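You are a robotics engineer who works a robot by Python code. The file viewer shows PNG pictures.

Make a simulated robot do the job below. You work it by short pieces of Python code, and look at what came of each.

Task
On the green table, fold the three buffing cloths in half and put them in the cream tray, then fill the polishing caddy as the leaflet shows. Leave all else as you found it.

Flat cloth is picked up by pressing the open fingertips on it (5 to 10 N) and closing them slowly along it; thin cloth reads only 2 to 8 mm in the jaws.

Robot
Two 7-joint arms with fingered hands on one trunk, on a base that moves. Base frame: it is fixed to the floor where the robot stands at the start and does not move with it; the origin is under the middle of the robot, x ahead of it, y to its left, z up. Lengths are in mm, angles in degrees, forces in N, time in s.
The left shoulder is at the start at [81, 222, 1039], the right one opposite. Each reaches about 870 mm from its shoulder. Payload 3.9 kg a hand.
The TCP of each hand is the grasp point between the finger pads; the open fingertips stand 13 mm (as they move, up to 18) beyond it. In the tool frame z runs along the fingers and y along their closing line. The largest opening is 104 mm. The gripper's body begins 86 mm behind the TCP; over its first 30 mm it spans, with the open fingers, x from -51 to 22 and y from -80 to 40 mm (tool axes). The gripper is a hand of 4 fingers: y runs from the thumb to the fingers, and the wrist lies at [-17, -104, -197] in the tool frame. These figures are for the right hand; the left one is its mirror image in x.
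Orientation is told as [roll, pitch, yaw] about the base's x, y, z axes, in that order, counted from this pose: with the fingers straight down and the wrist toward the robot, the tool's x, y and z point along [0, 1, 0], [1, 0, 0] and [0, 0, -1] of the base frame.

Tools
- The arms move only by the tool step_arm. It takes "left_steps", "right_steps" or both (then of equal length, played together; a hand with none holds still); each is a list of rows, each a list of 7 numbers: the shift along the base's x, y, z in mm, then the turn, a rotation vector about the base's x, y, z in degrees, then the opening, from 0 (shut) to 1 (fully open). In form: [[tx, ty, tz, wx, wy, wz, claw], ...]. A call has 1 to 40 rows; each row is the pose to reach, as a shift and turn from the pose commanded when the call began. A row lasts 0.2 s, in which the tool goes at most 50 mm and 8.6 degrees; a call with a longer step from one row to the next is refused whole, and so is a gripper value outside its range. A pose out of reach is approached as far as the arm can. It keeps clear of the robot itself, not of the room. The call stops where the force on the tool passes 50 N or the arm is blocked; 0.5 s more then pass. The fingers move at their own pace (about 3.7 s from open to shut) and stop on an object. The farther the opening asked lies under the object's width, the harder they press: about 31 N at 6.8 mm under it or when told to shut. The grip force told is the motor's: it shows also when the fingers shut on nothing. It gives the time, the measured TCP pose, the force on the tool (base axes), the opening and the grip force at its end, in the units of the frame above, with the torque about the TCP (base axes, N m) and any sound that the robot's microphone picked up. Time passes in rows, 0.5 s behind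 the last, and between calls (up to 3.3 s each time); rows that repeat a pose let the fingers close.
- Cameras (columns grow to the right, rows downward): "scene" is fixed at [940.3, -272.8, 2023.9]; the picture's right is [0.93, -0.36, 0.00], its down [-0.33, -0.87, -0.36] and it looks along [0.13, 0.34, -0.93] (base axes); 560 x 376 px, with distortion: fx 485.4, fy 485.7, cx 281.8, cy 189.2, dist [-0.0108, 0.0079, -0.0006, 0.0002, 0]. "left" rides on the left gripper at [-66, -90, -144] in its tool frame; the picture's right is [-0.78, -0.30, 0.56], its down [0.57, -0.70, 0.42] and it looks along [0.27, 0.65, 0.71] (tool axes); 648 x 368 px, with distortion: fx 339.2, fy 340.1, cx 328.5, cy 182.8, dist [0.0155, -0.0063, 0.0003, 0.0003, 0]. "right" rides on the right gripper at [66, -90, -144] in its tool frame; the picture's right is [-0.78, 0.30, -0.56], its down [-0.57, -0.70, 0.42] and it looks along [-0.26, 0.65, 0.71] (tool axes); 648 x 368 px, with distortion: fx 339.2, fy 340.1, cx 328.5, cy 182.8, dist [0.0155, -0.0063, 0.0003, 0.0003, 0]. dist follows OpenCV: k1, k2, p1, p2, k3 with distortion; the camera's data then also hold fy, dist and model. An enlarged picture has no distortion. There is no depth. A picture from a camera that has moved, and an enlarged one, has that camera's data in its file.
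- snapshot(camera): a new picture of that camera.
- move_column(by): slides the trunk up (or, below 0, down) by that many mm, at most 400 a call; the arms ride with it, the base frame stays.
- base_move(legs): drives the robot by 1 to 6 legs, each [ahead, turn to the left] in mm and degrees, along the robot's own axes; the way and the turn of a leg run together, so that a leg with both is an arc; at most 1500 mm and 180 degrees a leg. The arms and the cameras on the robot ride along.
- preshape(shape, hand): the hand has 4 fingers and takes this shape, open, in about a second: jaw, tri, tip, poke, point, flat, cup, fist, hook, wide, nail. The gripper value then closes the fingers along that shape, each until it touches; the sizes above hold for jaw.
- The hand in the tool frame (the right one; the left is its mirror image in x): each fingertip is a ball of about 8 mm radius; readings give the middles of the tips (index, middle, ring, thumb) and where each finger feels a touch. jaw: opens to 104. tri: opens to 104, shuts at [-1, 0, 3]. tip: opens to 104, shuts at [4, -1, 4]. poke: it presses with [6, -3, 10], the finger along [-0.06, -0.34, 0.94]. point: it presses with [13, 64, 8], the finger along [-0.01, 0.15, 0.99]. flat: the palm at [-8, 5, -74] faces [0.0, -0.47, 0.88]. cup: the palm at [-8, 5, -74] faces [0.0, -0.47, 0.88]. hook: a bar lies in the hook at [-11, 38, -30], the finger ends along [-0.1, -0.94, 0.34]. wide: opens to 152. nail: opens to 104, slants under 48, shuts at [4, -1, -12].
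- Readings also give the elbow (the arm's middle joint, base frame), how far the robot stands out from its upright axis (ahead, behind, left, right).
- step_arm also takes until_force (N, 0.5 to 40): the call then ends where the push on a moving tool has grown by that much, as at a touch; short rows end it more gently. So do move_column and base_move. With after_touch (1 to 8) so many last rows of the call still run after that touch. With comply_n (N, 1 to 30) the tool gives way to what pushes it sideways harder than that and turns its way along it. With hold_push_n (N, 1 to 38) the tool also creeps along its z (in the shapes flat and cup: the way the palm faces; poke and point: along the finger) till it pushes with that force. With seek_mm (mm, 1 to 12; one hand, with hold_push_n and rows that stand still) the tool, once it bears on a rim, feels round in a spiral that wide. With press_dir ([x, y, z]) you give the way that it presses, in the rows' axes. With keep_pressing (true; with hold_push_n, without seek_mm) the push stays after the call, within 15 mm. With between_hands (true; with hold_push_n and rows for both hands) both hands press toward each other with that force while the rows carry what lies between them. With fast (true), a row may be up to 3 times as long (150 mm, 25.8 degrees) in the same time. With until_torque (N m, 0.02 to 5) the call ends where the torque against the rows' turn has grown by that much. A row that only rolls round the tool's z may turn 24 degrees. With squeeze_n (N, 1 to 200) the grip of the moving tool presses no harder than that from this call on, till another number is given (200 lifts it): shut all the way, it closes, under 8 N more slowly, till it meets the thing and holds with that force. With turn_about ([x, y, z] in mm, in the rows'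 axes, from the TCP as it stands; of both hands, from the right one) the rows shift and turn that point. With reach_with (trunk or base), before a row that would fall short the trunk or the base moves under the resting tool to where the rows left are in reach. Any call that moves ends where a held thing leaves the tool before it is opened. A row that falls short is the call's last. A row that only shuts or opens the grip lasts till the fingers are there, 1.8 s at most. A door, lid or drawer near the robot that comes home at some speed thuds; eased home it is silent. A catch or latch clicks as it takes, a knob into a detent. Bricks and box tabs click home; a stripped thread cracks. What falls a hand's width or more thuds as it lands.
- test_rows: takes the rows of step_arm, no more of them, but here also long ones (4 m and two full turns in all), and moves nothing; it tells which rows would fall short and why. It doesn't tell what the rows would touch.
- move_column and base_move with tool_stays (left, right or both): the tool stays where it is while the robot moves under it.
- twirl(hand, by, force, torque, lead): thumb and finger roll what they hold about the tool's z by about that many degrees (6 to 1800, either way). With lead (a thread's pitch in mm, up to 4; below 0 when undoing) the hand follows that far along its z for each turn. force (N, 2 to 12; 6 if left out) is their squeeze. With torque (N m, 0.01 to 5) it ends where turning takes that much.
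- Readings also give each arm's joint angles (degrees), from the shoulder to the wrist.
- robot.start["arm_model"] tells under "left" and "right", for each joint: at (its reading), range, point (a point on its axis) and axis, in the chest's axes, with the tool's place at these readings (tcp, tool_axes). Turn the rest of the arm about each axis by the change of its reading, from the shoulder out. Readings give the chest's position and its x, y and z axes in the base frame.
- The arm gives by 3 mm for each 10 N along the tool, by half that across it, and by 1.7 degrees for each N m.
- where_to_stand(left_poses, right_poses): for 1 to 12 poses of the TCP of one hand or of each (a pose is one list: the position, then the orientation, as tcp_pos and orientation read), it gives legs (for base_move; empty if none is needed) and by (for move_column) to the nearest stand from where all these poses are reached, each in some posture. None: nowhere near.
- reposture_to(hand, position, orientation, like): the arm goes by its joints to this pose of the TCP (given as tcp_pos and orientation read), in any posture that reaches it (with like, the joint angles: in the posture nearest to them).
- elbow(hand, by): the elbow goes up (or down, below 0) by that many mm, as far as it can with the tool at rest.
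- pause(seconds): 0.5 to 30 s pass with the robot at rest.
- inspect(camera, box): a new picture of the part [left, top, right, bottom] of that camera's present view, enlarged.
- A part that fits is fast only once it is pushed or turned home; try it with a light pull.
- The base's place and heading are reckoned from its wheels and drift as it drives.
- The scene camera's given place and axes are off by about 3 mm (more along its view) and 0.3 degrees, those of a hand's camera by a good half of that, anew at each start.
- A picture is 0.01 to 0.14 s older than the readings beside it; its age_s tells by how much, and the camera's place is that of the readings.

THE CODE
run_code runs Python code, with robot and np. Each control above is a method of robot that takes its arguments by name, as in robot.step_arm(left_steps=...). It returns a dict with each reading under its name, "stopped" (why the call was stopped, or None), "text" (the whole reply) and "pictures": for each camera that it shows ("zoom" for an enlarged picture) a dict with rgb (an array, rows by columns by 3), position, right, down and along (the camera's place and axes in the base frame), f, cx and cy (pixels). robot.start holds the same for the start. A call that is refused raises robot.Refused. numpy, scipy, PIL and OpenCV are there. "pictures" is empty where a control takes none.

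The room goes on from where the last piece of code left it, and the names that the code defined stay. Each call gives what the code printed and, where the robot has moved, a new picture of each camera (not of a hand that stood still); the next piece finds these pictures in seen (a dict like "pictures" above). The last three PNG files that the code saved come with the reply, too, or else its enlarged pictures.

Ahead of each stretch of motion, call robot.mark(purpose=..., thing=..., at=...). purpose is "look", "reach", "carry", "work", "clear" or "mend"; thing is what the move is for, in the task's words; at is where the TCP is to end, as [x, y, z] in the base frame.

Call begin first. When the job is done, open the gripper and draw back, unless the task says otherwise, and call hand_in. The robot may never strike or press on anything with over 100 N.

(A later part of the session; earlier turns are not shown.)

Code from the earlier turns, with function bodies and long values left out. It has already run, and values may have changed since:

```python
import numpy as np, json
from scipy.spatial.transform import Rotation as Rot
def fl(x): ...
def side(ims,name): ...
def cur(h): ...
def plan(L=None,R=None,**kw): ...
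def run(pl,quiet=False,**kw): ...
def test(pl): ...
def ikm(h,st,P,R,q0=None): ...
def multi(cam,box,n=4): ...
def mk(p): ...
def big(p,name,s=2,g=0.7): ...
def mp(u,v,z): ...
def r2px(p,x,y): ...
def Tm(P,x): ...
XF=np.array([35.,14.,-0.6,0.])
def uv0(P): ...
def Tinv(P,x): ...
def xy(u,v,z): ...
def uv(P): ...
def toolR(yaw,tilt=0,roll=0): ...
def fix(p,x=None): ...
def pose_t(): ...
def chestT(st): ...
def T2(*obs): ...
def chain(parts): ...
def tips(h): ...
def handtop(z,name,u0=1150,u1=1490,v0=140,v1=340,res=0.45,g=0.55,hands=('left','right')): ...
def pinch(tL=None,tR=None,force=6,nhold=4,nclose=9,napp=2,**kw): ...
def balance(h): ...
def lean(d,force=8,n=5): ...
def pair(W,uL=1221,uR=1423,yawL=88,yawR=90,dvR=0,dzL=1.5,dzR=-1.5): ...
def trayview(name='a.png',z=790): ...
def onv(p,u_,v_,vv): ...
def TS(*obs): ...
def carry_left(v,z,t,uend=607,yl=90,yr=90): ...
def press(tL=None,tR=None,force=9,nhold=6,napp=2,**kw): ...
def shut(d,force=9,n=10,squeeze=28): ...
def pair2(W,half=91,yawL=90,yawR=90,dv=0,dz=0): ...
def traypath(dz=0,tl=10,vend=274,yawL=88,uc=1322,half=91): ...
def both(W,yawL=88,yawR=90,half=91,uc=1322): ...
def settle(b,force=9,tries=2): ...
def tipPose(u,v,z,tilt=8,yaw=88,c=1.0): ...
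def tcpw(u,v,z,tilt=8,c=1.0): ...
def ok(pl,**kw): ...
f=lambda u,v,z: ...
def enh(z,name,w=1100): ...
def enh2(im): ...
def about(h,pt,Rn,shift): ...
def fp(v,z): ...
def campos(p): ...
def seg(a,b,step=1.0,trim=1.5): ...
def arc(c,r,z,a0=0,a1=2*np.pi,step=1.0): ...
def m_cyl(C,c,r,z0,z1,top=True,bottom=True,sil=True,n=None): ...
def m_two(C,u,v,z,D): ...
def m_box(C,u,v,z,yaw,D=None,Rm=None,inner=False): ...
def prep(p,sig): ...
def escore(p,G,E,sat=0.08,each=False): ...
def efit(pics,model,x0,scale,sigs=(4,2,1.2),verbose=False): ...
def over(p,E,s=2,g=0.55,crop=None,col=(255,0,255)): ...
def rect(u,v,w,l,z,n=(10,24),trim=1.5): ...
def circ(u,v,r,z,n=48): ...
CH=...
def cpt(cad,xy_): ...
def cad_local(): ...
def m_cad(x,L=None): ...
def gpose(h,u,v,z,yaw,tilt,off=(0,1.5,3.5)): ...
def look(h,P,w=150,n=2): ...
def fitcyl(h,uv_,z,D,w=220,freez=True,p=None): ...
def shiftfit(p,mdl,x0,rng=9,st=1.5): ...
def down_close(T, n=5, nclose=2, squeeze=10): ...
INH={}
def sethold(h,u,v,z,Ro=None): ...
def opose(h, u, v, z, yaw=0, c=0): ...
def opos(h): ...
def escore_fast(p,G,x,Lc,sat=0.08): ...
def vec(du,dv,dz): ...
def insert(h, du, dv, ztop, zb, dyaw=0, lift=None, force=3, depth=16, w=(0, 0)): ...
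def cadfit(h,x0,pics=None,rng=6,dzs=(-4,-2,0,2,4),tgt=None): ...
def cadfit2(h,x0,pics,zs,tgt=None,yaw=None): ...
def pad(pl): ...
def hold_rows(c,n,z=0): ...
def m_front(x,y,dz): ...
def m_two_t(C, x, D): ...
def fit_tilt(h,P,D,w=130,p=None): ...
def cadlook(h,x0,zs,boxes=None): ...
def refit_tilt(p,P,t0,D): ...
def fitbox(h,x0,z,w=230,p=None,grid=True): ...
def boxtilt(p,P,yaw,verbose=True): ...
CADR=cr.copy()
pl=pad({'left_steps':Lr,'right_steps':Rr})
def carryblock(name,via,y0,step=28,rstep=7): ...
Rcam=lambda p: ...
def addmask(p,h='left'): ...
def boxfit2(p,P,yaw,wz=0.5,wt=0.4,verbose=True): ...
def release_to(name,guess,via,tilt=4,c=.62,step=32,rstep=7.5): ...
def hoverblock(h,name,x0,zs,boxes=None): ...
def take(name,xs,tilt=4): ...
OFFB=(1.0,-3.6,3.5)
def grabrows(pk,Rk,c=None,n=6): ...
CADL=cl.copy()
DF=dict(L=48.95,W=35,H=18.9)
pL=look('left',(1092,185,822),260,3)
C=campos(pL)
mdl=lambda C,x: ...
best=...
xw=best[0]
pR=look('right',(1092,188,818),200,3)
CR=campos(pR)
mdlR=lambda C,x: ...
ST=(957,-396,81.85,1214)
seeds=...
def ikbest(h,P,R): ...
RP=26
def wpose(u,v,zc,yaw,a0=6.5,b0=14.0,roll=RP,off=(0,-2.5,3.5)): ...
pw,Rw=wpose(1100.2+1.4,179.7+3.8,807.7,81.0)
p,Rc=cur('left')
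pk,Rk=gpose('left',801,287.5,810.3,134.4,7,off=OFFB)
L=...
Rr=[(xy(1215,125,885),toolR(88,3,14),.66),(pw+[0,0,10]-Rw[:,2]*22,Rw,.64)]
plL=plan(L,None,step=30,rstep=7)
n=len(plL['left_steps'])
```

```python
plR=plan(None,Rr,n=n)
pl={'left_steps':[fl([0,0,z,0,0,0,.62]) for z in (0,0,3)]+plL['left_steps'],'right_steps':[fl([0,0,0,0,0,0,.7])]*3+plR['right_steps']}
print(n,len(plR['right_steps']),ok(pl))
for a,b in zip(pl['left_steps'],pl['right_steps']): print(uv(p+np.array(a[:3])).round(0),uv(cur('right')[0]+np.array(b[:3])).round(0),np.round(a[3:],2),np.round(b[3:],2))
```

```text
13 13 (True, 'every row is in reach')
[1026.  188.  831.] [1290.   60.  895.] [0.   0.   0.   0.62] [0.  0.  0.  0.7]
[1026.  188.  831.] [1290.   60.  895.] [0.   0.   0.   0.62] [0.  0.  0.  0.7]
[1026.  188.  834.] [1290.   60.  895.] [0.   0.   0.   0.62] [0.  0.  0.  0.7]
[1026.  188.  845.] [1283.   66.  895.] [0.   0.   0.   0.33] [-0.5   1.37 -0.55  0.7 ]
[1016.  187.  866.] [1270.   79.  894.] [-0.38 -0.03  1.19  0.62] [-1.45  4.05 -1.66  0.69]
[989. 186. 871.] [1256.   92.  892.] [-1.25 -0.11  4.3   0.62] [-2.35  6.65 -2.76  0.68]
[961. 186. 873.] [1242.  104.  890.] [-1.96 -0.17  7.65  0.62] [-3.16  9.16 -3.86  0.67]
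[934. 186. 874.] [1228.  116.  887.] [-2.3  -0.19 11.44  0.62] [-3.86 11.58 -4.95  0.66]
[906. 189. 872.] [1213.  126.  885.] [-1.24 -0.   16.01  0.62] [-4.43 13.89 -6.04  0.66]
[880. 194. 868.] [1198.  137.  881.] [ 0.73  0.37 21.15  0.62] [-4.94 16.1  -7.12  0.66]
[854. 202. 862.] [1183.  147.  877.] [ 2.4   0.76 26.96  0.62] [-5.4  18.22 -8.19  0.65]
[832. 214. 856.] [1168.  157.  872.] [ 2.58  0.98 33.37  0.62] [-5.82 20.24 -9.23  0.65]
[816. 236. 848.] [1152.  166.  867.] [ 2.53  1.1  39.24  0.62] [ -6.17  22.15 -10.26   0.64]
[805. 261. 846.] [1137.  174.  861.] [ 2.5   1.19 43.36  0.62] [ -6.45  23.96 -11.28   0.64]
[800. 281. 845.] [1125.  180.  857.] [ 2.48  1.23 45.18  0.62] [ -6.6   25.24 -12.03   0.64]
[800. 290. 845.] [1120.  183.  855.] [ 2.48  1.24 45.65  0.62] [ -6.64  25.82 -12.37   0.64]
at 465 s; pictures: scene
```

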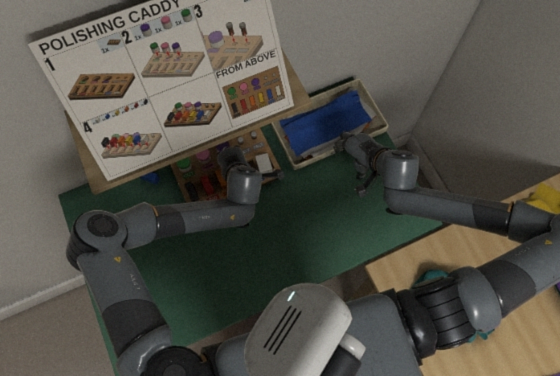

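```python
for row in pl['left_steps']: row[6]=.62
pl['left_steps']=pl['left_steps'][:1]+[fl([0,0,4,0,0,0,.62])]+pl['left_steps'][3:]
pl['right_steps']=pl['right_steps'][:2]+pl['right_steps'][3:]
print(ok(pl))
robot.mark(purpose='mend',thing='white block lying on its side (left hand on to the blue block)',at=fl(pw))
r=run(pl)
cr,pcs=cadlook('right',CADR,[806,809]); print(cr)
```

```text
(True, 'every row is in reach')
t 469.3 stopped None
left uv [798.5 290.5 844.4] ori [0.2, -6.8, 137.6] F [0.2, -0.6, 0.2] w 64.6 g 0.1 q [76, 50, -105, 90, 45, -75, 128] elb [642.0, -7.0, 1201.0]
right uv [1119.   183.6  855.2] ori [25.9, -0.1, 84.0] F [0.6, 0.1, -0.8] w 68.6 g 0.2 q [30, 48, -53, 106, 28, -46, 74] elb [1392.0, -228.0, 1046.0]
   left joints allow a turn about the tool's z of [160.0, -80.0]
   right joints allow a turn about the tool's z of [130.0, -30.0]
right caddy [(486, [1003.5, 188.4, 808.62, -0.18]), (486, [1003.5, 188.41, 808.62, -0.18])]
[1003.50041827  188.40492263  808.62407592   -0.17639045]
at 469 s; pictures: scene, right, left, a.png
```

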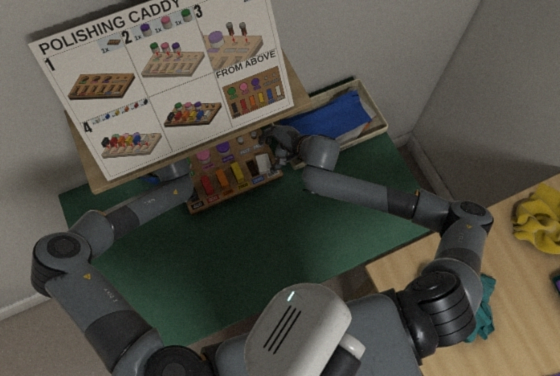

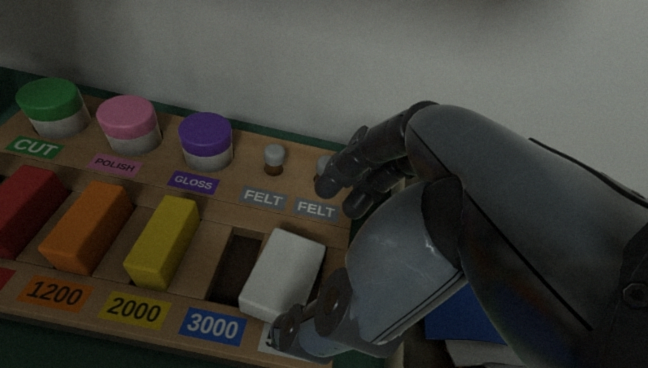

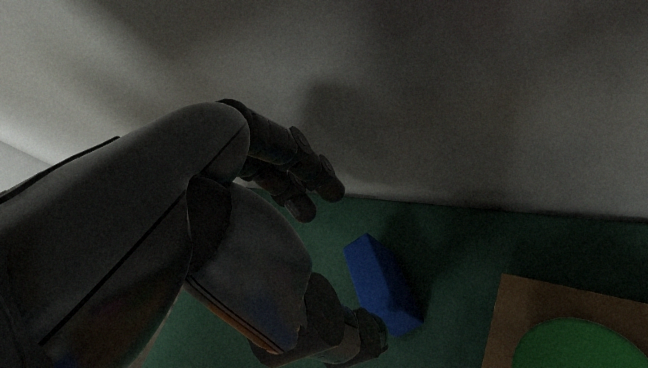

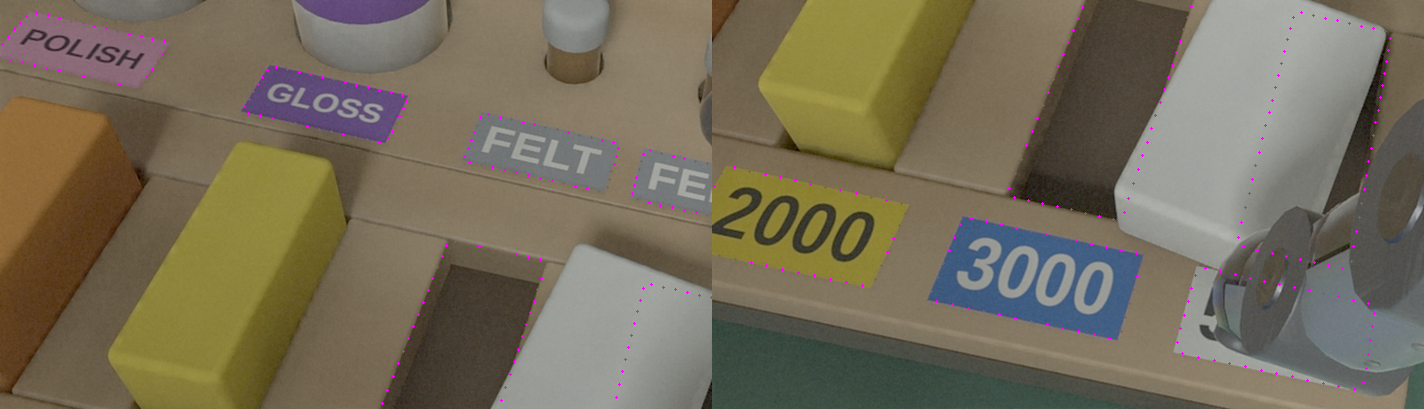

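```python
pR=look('right',(1101,183,818),220,3); CR=campos(pR)
mdlR=lambda C,x:m_box(C,x[0],x[1],cr[2],x[2],D=DF)
x0=[1100.24+cr[0]-CADL[0],179.72+cr[1]-CADL[1]-0.6,80.8]
xr,s=efit([pR],mdlR,x0,[.7,.7,1],sigs=(3,1.5)); print(np.round(x0,2),xr.round(2),s)
over(pR,mdlR(CR,xr),1.5,g=.6).save('b.png')
xb1,xb2,p_,im=fitbox('left',[801,287.5,134.4],783.3); im.save('c.png')
```

```text
[1101.05  182.68   80.8 ] [1101.44  182.06   80.88] 209.74386044909005
left box [804.64 288.91 134.72] 100 free [803.46 289.19 134.44 781.52] 109
at 469 s; pictures: b.png, c.png
```

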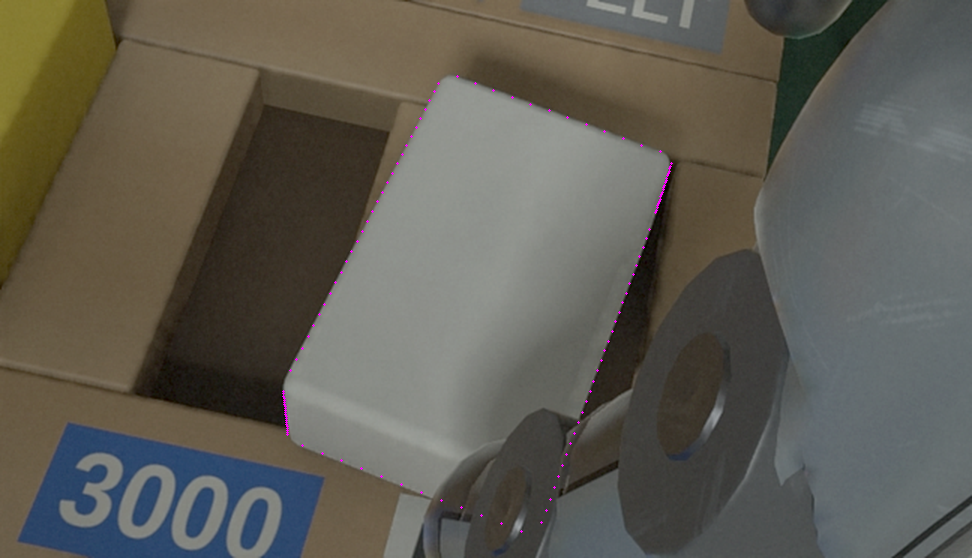

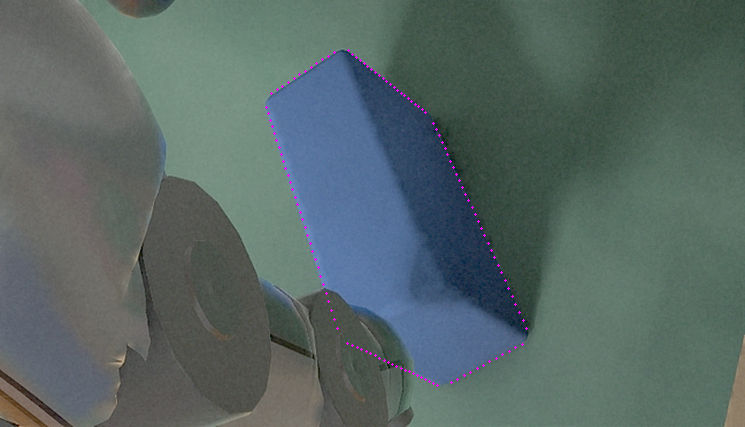

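```python
pw,Rw=wpose(xr[0],xr[1],cr[2],xr[2])
print(uv(pw))
rows=plan(None,[(pw+vec(3,0,15),Rw,.64),(pw+[0,0,3.5],Rw,.62)],n=4)['right_steps']
l=rows[-1]
for k in range(1,7): rows.append(fl([l[0],l[1],l[2]-1.0*k,*l[3:]]))
print(ok({'right_steps':rows}))
robot.mark(purpose='mend',thing='white block',at=fl(pw))
r=run({'right_steps':rows},until_force=2)
print(r['right_touch'] if 'right_touch' in r else None, r['right_fingertips'])
p,Rc=cur('right'); print([uv(p+Rc@np.array(t)).round(1) for t in r['right_fingertips']])
```

```text
[1109.8  183.3  825.8]
(True, 'every row is in reach')
t 471.8 stopped stopped in row 8 (right hand): the force on the tool changed by as much as was asked; the commanded pose now lies on the row's line, as far along as the tool got
right uv [1109.8  183.3  828.2] ori [26.0, -0.1, 83.8] F [0.9, 0.0, 0.8] w 64.1 g 0.1 q [28, 44, -54, 102, 24, -44, 75] elb [1380.0, -230.0, 1031.0]
   right_touch [None, [-16.3, 39.0, 12.0], None, None]
   right joints allow a turn about the tool's z of [140.0, -40.0]
   stopped in row 8 (right hand) the force on the tool changed by as much as was asked; the commanded pose now lies on the row's line, as far along as the tool got
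[None, [-16.3, 39.0, 12.0], None, None] [[9.7, 40.7, 3.9], [-10.9, 40.7, 3.8], [-30.2, -7.7, -54.2], [0.0, -41.0, 2.8]]
[array([1106. ,  225.2,  829. ]), array([1124.3,  222.2,  820.1]), array([1158.8,  167.6,  863.7]), array([1102.1,  143. ,  825.6])]
at 472 s; pictures: scene, right
```

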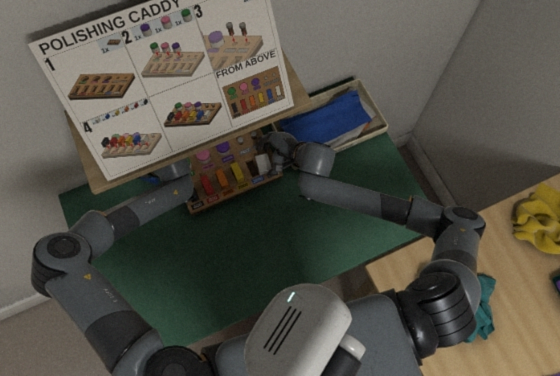

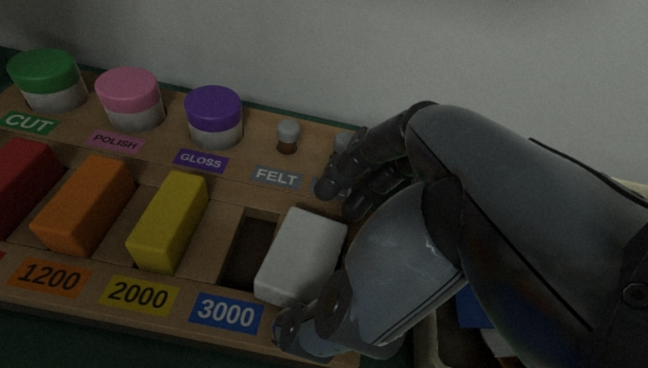

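```python
r=run({'right_steps':[[0,0,.3,0,0,0,.62],[0,0,.3,0,0,0,0.],[0,0,.3,0,0,0,0.]]},squeeze_n=7)
print(r['right_fingertips'])
pR=look('right',(1101,183,818),220,3); CR=campos(pR)
xr2,s=efit([pR],mdlR,xr,[.7,.7,1],sigs=(3,1.5)); print(xr2.round(2),s)
over(pR,mdlR(CR,xr2),1.5,g=.6).save('b.png')
cr2,pcs=cadlook('right',cr,[807,810]); print(cr2)
```

```text
t 474.2 stopped None
right uv [1109.7  183.4  828.1] ori [26.0, 0.0, 83.8] F [0.5, 0.2, -0.4] w 44.9 g 6.9 q [28, 44, -54, 102, 25, -44, 75] elb [1380.0, -230.0, 1031.0]
   left_mean force [0.16, -0.83, 0.18]
   right_mean force [0.47, 0.15, -0.36]
   right_touch [[8.6, 24.3, 3.7], [-9.1, 25.1, 4.6], None, [0.5, -26.2, 3.5]]
   right joints allow a turn about the tool's z of [140.0, -40.0]
[[8.9, 29.5, 3.8], [-11.1, 29.8, 4.4], [-29.8, -7.4, -60.6], [-0.4, -31.1, 2.6]]
[1100.47  184.92   83.77] 164.50590404426757
right caddy [(395, [1003.09, 187.87, 808.68, -0.55]), (395, [1003.09, 187.88, 808.68, -0.55])]
[1003.09172232  187.87387887  808.68453046   -0.54675123]
at 474 s; pictures: scene, right, b.png, a.png
```

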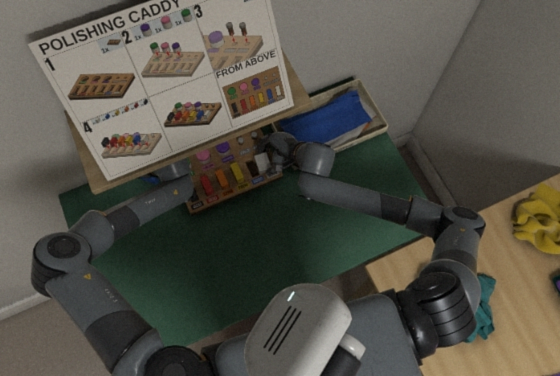

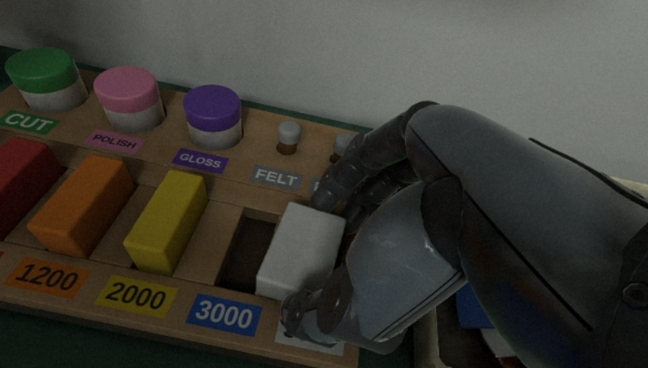

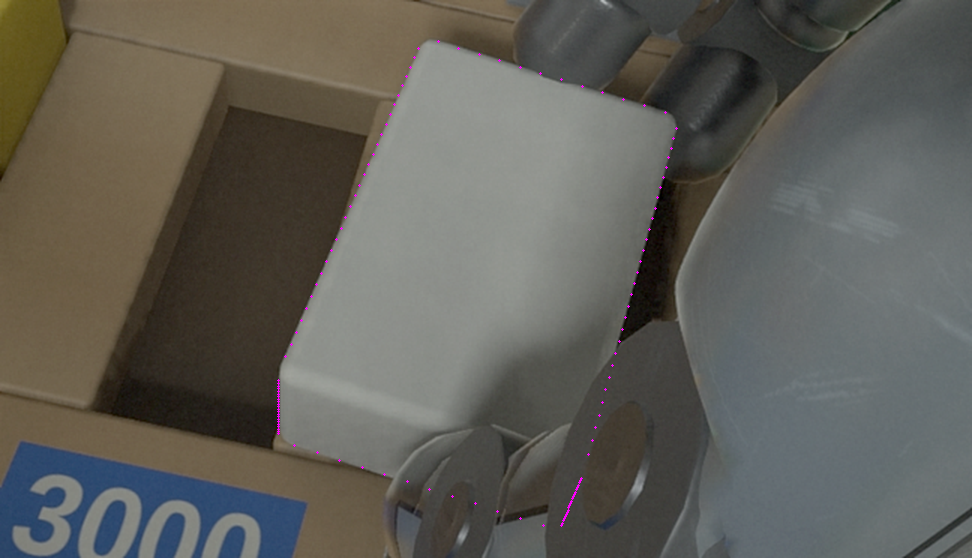

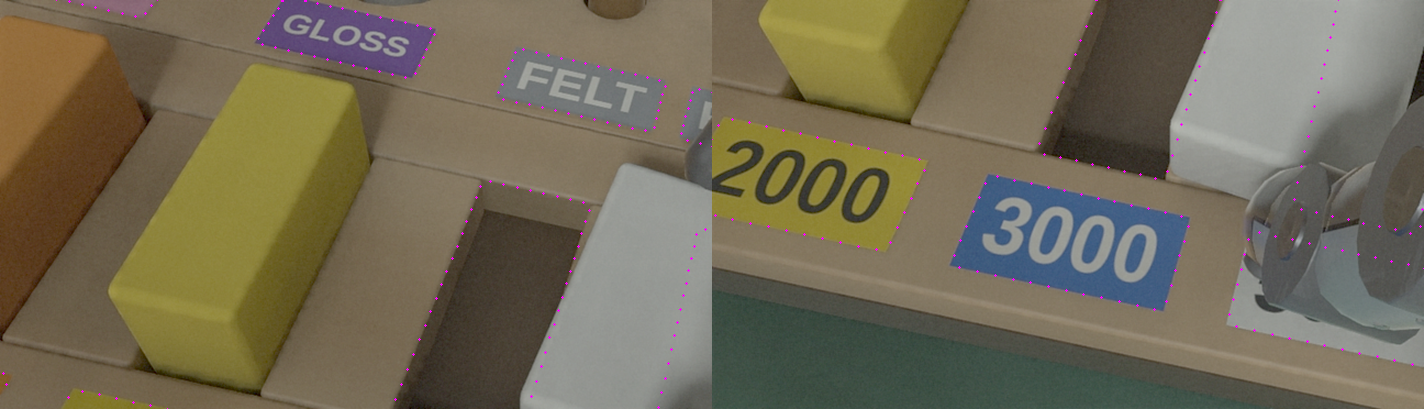

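```python
ps=np.radians(xr2[2]); lg=np.array([np.cos(ps),np.sin(ps),0]); av=np.array([np.sin(ps),-np.cos(ps),0]); Ro0=np.c_[lg,np.cross(av,lg),av]
cen0=np.array([xr2[0],xr2[1],cr2[2]+9.6]); b0_=cen0-17.75*av
sethold('right',*b0_,Ro0)
def wp(cen,yaw,ang,c=0):
    # block centre at cen, long axis at yaw, still to be rolled by ang to be upright
    Ro=Rot.from_euler('z',yaw,degrees=True).as_matrix()@Rot.from_euler('x',ang,degrees=True).as_matrix()
    Rm=Rot.from_euler('z',3.55+XF[2],degrees=True).as_matrix()@Ro@INH['right']['R'].T
    b=np.array(cen,float)-17.75*Ro[:,2]
    return (xy(*b)-Rm@INH['right']['o'],Rm,c)
t_=wp(cen0,xr2[2],90); print(uv(t_[0]),np.degrees(Rot.from_matrix(t_[1]@cur('right')[1].T).magnitude()))
hl=cpt(cr,CH['white']); print(hl)
zc=cr[2]
W=[wp(cen0+[0,0,14],xr2[2],87),wp([1106,186,zc+38],86.5,58),wp([1111,187.5,zc+36],88.8,25),wp([hl[0],hl[1],zc+17.75+8],89.8,0)]
pl=plan(None,W,step=12,rstep=7.0); print(len(pl['right_steps']),ok(pl))
for b in pl['right_steps']: print(uv(cur('right')[0]+np.array(b[:3])).round(1),np.round(b[3:],1))
```

```text
right in hand [20.04 -0.89 20.69]
[1109.7  183.4  828.1] 1.3791623037312928e-14
[1113.49989699  188.06627781  808.62407592]
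16 (True, 'every row is in reach')
[1109.5  183.4  833.7] [-0.1 -0.7  0.   0. ]
[1109.1  183.5  844.8] [-0.2 -4.3  0.   0. ]
[1109.   183.9  851.6] [ -0.5 -10.9   0.6   0. ]
[1108.9  184.4  855.7] [ -0.8 -17.4   1.3   0. ]
[1108.8  184.8  858.5] [ -1.  -23.9   1.9   0. ]
[1108.7  185.3  859.8] [ -1.1 -30.4   2.5   0. ]
[1108.5  185.6  859.8] [ -1.1 -37.    3.    0. ]
[1108.   186.1  859.5] [ -1.  -43.5   3.5   0. ]
[1107.5  186.5  859. ] [ -1.  -50.1   3.9   0. ]
[1106.8  186.8  858.3] [ -0.9 -56.6   4.2   0. ]
[1106.2  187.1  857.5] [ -0.9 -63.2   4.4   0. ]
[1105.6  187.2  856.1] [ -0.8 -69.7   4.6   0. ]
[1105.   187.4  853.1] [ -0.7 -76.3   4.6   0. ]
[1104.4  187.5  848.9] [ -0.6 -82.8   4.7   0. ]
[1103.9  187.6  845.4] [ -0.5 -87.7   4.7   0. ]
[1103.7  187.6  843.7] [ -0.4 -90.    4.7   0. ]
at 474 s; pictures: scene
```

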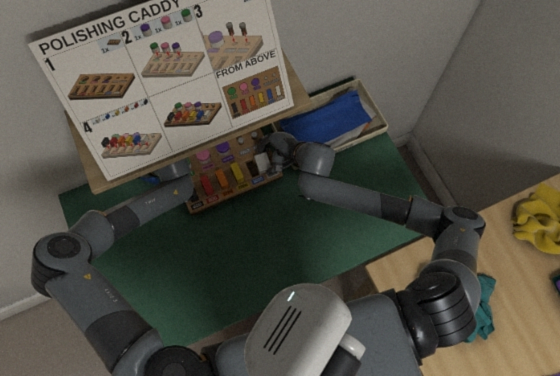

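```python
robot.mark(purpose='mend',thing='white block',at=fl(wp([hl[0],hl[1],zc+17.75-7],89.8,0)[0]))
r=run(pl)
print(r['right_fingertips'], opos('right'))
p,Rc=cur('right'); print([uv(p+Rc@np.array(t)).round(1) for t in r['right_fingertips']])
```

```text
t 477.9 stopped None
right uv [1103.8  186.9  844.3] ori [-63.9, -2.9, 92.7] F [-1.5, -0.5, 0.7] w 44.9 g 7.2 q [59, 11, -94, 68, 6, -103, 55] elb [1209.0, -96.0, 1067.0]
   right_touch [[8.6, 24.4, 4.3], [-7.2, 25.6, 5.3], None, [0.0, -26.5, 2.5]]
   right joints allow a turn about the tool's z of [40.0, -80.0]
[[8.9, 29.5, 3.8], [-11.1, 29.8, 4.4], [-29.9, -3.0, -65.1], [-0.4, -31.1, 2.6]] (array([1113.54941534,  187.37050787,  817.19060153]), array([[ 0.00427448, -0.99998934,  0.00174439],
       [ 0.99999082,  0.004275  ,  0.00029855],
       [-0.000306  ,  0.00174309,  0.99999843]]))
[array([1103.4,  216.9,  836.1]), array([1112.7,  216.3,  853.8]), array([1058.4,  181.3,  899.6]), array([1106.2,  155.9,  841.9])]
at 478 s; pictures: scene, right
```

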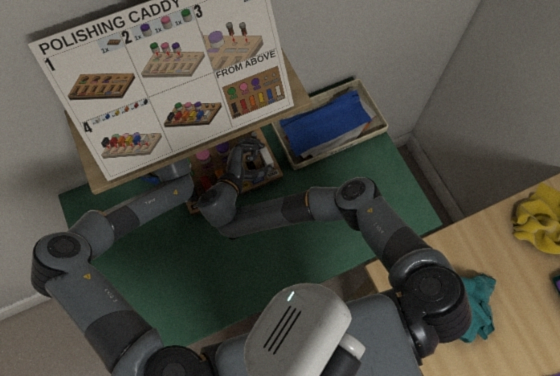

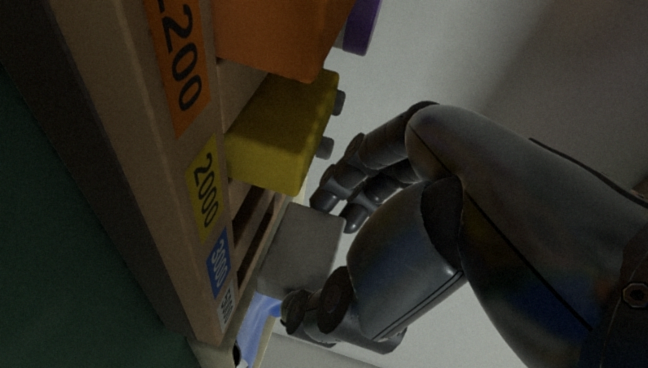

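```python
ob,Ro=opos('right')
pA=fix(multi('right',[150,180,400,330],4)); pB=fix(multi('right',[60,0,330,160],3))
CR=campos(pA); print(CR)
side([over(pA,m_cad(cr)+m_box(CR,*ob,0,Rm=Ro),1.3,g=.55),over(pB,m_cad(cr),1.3,g=.55)],'a.png')
pS=fix(multi('scene',[215,130,305,190],4)); over(pS,[],2,g=.55).save('b.png')
```

```text
[946.26380661  97.42378698 844.1       ]
at 478 s; pictures: a.png, b.png
```

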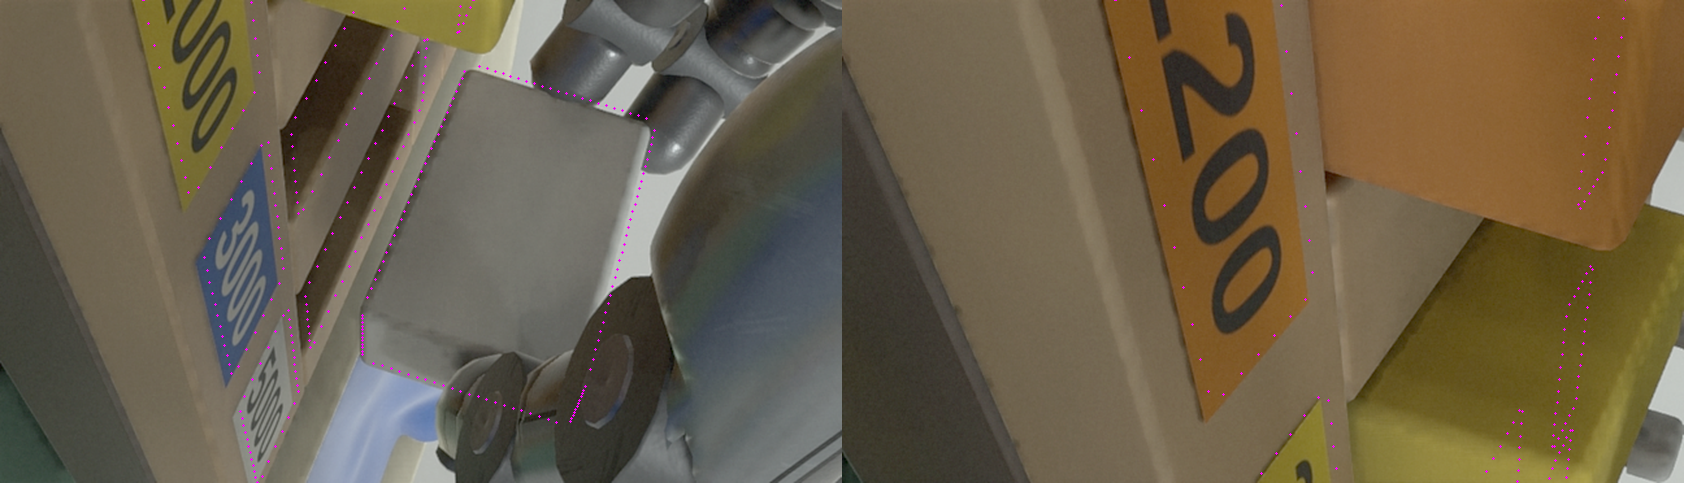

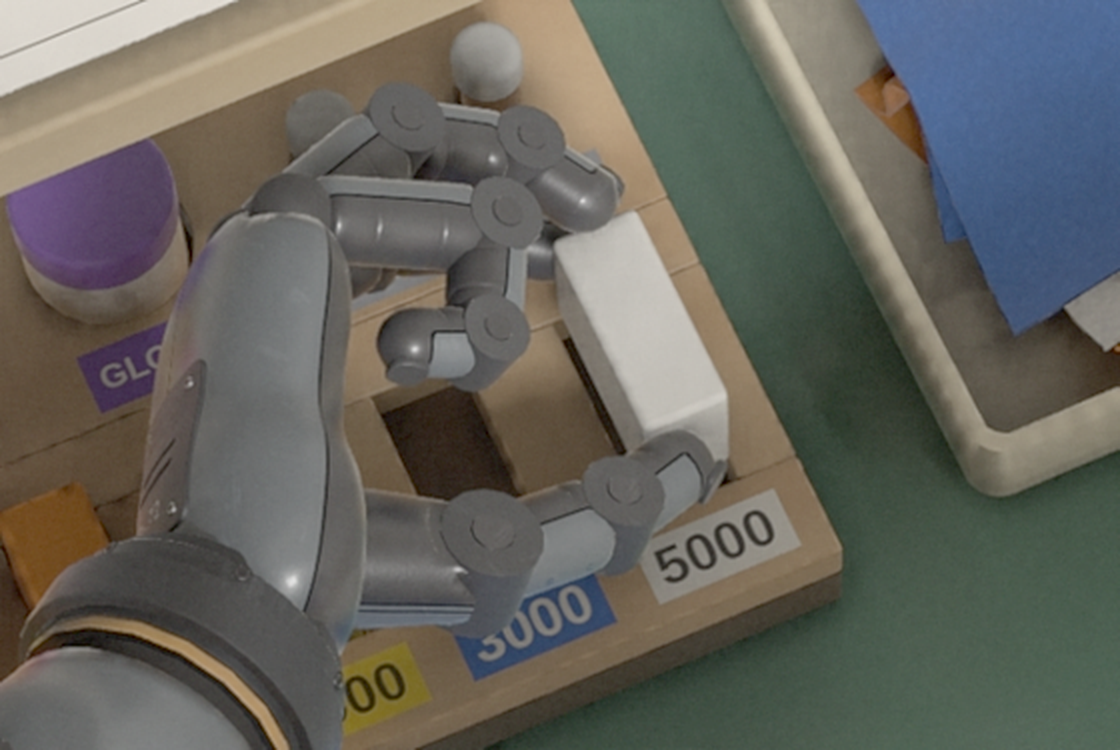

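```python
Lc=cad_local()
def sel(fn): 
    out=[]
    for e in Lc:
        m=np.array([fn(q) for q in e])
        if m.sum()>=4: out.append(e[m])
    return out
# right camera: front labels and visible parts of the two empty slots
LR=sel(lambda q:(q[1]<-27 and q[0]>-45) or (abs(q[1])<=27 and q[0]>50 and q[1]<10))
hl=cpt(cr,CH['white'])
def cad6(x,L):
    # x: white slot centre u,v,z, yaw, tilts
    Rm=Rot.from_euler('z',x[3],degrees=True).as_matrix()@Rot.from_rotvec([x[4],x[5],0],degrees=True).as_matrix()
    return [(e-[110,0,0])@Rm.T+np.array(x[:3]) for e in L]
res=[]
for du in(-2,2):
  for dz in(-1.5,0):
    x,s=efit([pA,pB],lambda C,x:cad6(x,LR),[hl[0]+du,hl[1]+1,hl[2]+dz,-0.2,0,0],[1.5,.8,.5,.3,.2,.2],sigs=(5,3,1.5))
    x,s=efit([pA,pB],lambda C,x:cad6(x,LR),x,[1.5,.8,.5,.3,.2,.2],sigs=(2.5,1.5)); print(x.round(2),round(s)); res.append((s,x))
xc=max(res,key=lambda a:a[0])[1]
def box6(C,x): return m_box(C,x[0],x[1],x[2],0,Rm=Rot.from_euler('z',x[3],degrees=True).as_matrix()@Rot.from_rotvec([x[4],x[5],0],degrees=True).as_matrix())
pC=look('right',(ob[0],ob[1],ob[2]+16),200,4)
res=[]
for du in(-1.5,0,1.5):
    x,s=efit([pC],box6,[ob[0]+du,ob[1]-.5+du*.55,ob[2],89.8,0,0],[.8,.5,.4,.8,.8,.8],sigs=(3,1.5,1.3)); print('box',x.round(2),round(s)); res.append((s,x))
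xb=max(res,key=lambda a:a[0])[1]
side([over(pA,cad6(xc,LR),1.3,g=.55),over(pB,cad6(xc,LR),1.3,g=.55)],'a.png'); over(pC,box6(CR,xb),1.5,g=.55).save('c.png')
# scene camera
CS=campos(pS); print(CS)
LS=sel(lambda q:(q[1]<-27 and q[0]>84) or (q[1]<-36 and q[0]>20) or (abs(q[1])<=27 and 50<q[0]<104 and q[1]>-5))
xs_=shiftfit(pS,lambda C,x:cad6([x[0],x[1],810,x[2],0,0],LS),[hl[0],hl[1],0])
xs_,s=efit([pS],lambda C,x:cad6([x[0],x[1],810,x[2],0,0],LS),xs_,[.5,.5,.3],sigs=(3,1.5)); print('scene slot',xs_.round(2),round(s))
hb=xb[2]-xc[2]
mb=lambda C,x:m_box(C,x[0],x[1],810+hb,x[2])
xsb,s=efit([pS],mb,[xs_[0],xs_[1],90],[.5,.5,.8],sigs=(4,2,1.5)); print('scene box',xsb.round(2),round(s),'h',round(hb,2))
over(pS,cad6([*xs_[:2],810,xs_[2],0,0],LS)+mb(CS,xsb),2,g=.55).save('b.png')
```

```text
[1112.49  186.72  807.78    0.37   -0.59    0.61] 187
[1110.19  190.29  808.38    1.01   -0.15    0.98] 159
[1113.76  187.04  807.53   -0.02   -0.61    0.43] 191
[1110.43  190.47  808.37    0.99   -0.07    0.95] 159
box [1114.98  187.31  816.83   88.88   -0.41   -0.11] 124
box [1115.59  187.55  816.83   90.23   -0.95   -0.36] 124
box [1115.93  187.8   816.78   90.6    -0.95   -0.44] 124
[ 891.78855461 -345.65983596 2023.9       ]
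scene slot [1107.6   191.2     1.31] 65
scene box [1111.36  184.48   91.63] 67 h 9.3
at 478 s; pictures: a.png, c.png, b.png
```

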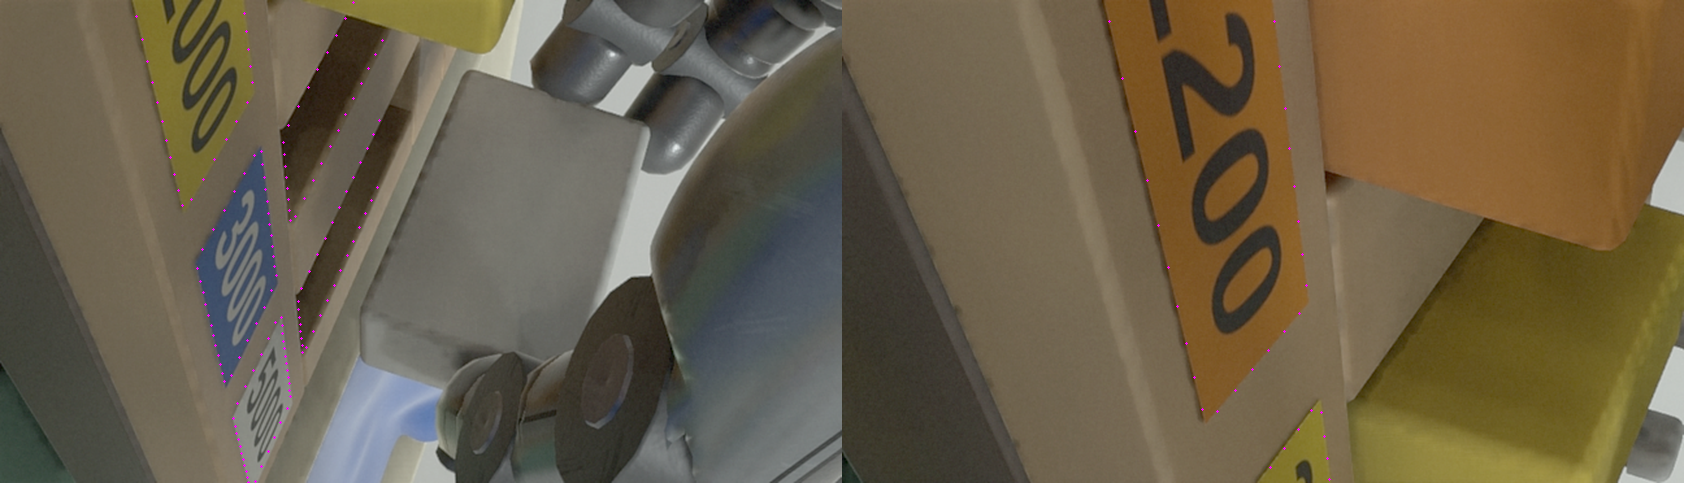

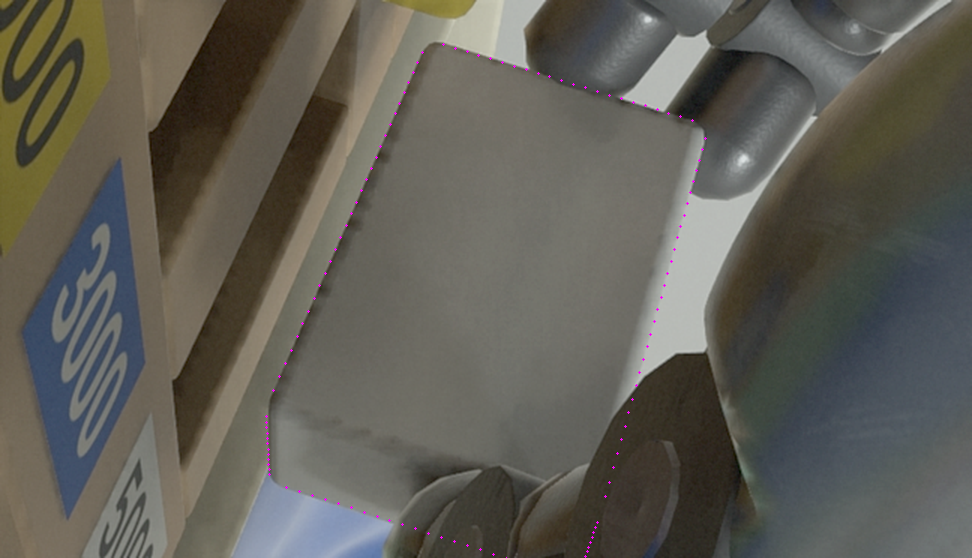

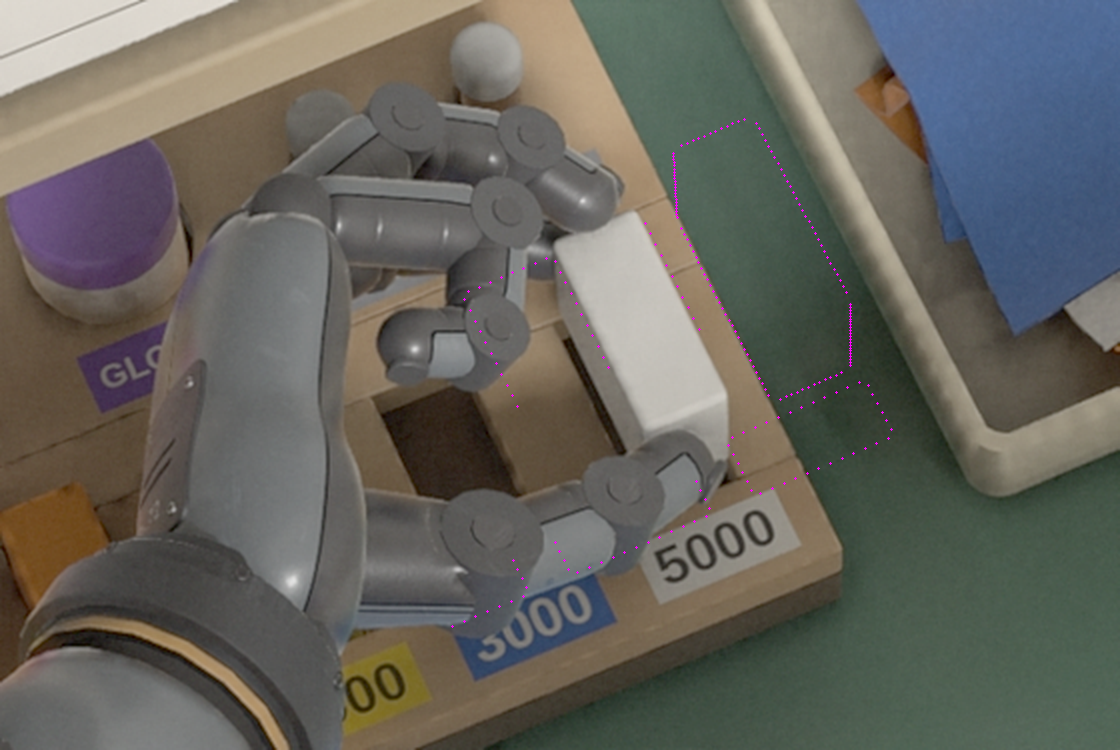

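```python
pS=multi('scene',[215,130,305,190],4); CS=campos(pS); print(CS)
xs_=shiftfit(pS,lambda C,x:cad6([x[0],x[1],810,x[2],0,0],LS),[hl[0],hl[1],0])
xs_,s=efit([pS],lambda C,x:cad6([x[0],x[1],810,x[2],0,0],LS),xs_,[.5,.5,.3],sigs=(3,1.5)); print('scene slot',xs_.round(2),round(s))
xsb,s=efit([pS],mb,[xs_[0],xs_[1],90],[.5,.5,.8],sigs=(4,2,1.5)); print('scene box',xsb.round(2),round(s),'h',round(hb,2))
over(pS,cad6([*xs_[:2],810,xs_[2],0,0],LS)+mb(CS,xsb),2,g=.55).save('b.png')
```

```text
[ 921.60404511 -330.49949173 2023.9       ]
scene slot [1114.37  188.94   -0.12] 124
scene box [1113.88  187.34   89.71] 171 h 9.3
at 478 s; pictures: b.png
```

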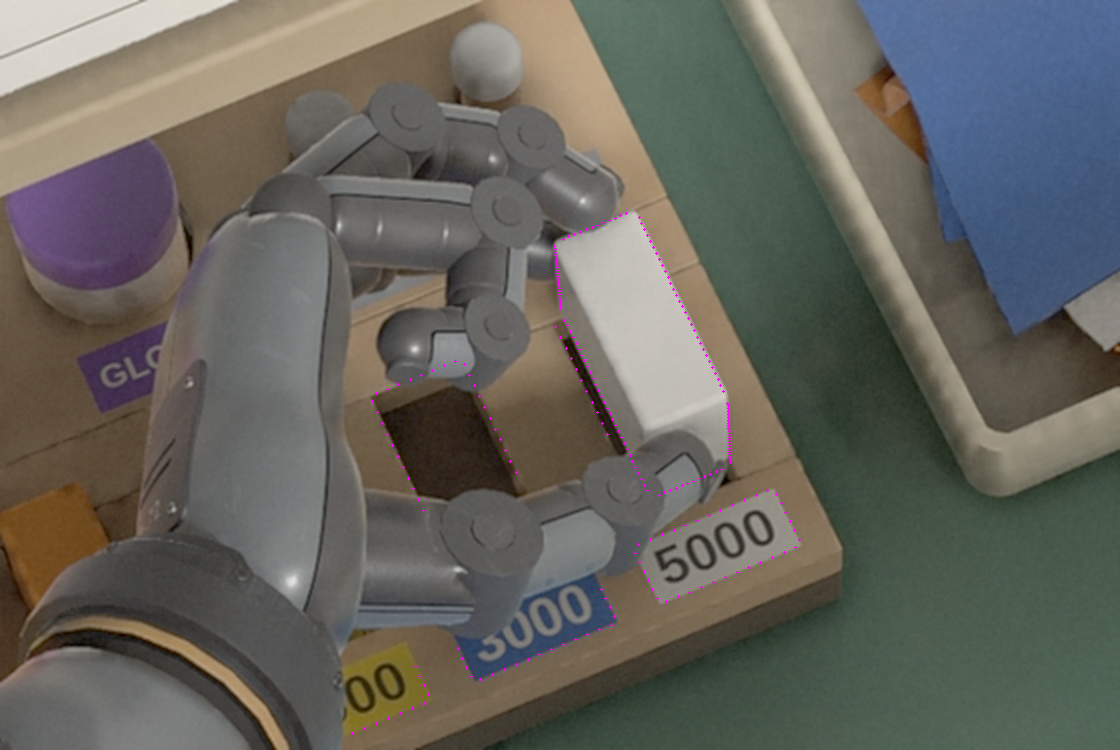

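```python
r,sk=insert('right',0.4,0.95,807.6,817.0,dyaw=0.1,force=2.5,depth=12.5)
print(r['right_fingertips'])
p,Rc=cur('right'); print([uv(p+Rc@np.array(t)).round(1) for t in r['right_fingertips']])
pS=multi('scene',[215,130,305,190],3); over(pS,[],2,g=.55).save('b.png')
```

```text
t 480.3 stopped stopped in row 9 (right hand): the force on the tool changed by as much as was asked; the commanded pose now lies on the row's line, as far along as the tool got
right uv [1104.2  188.3  824.4] ori [-63.8, -3.0, 92.7] F [-1.4, -0.3, 1.1] w 45.1 g 6.9 q [58, 9, -95, 63, 6, -101, 57] elb [1200.0, -100.0, 1058.0]
   right_touch [[10.0, 25.1, 5.1], [-8.3, 24.1, 4.9], None, [1.3, -26.9, 3.9]]
   right joints allow a turn about the tool's z of [30.0, -80.0]
   stopped in row 9 (right hand) the force on the tool changed by as much as was asked; the commanded pose now lies on the row's line, as far along as the tool got
bottom now [1113.87  188.8   797.27] sunk 10.3
[[8.9, 29.5, 3.8], [-11.1, 29.8, 4.4], [-29.9, -3.0, -65.1], [-0.4, -31.1, 2.6]]
[array([1103.8,  218.3,  816.3]), array([1113.1,  217.6,  834. ]), array([1058.9,  182.6,  879.7]), array([1106.5,  157.3,  822. ])]
at 480 s; pictures: scene, right, b.png
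```

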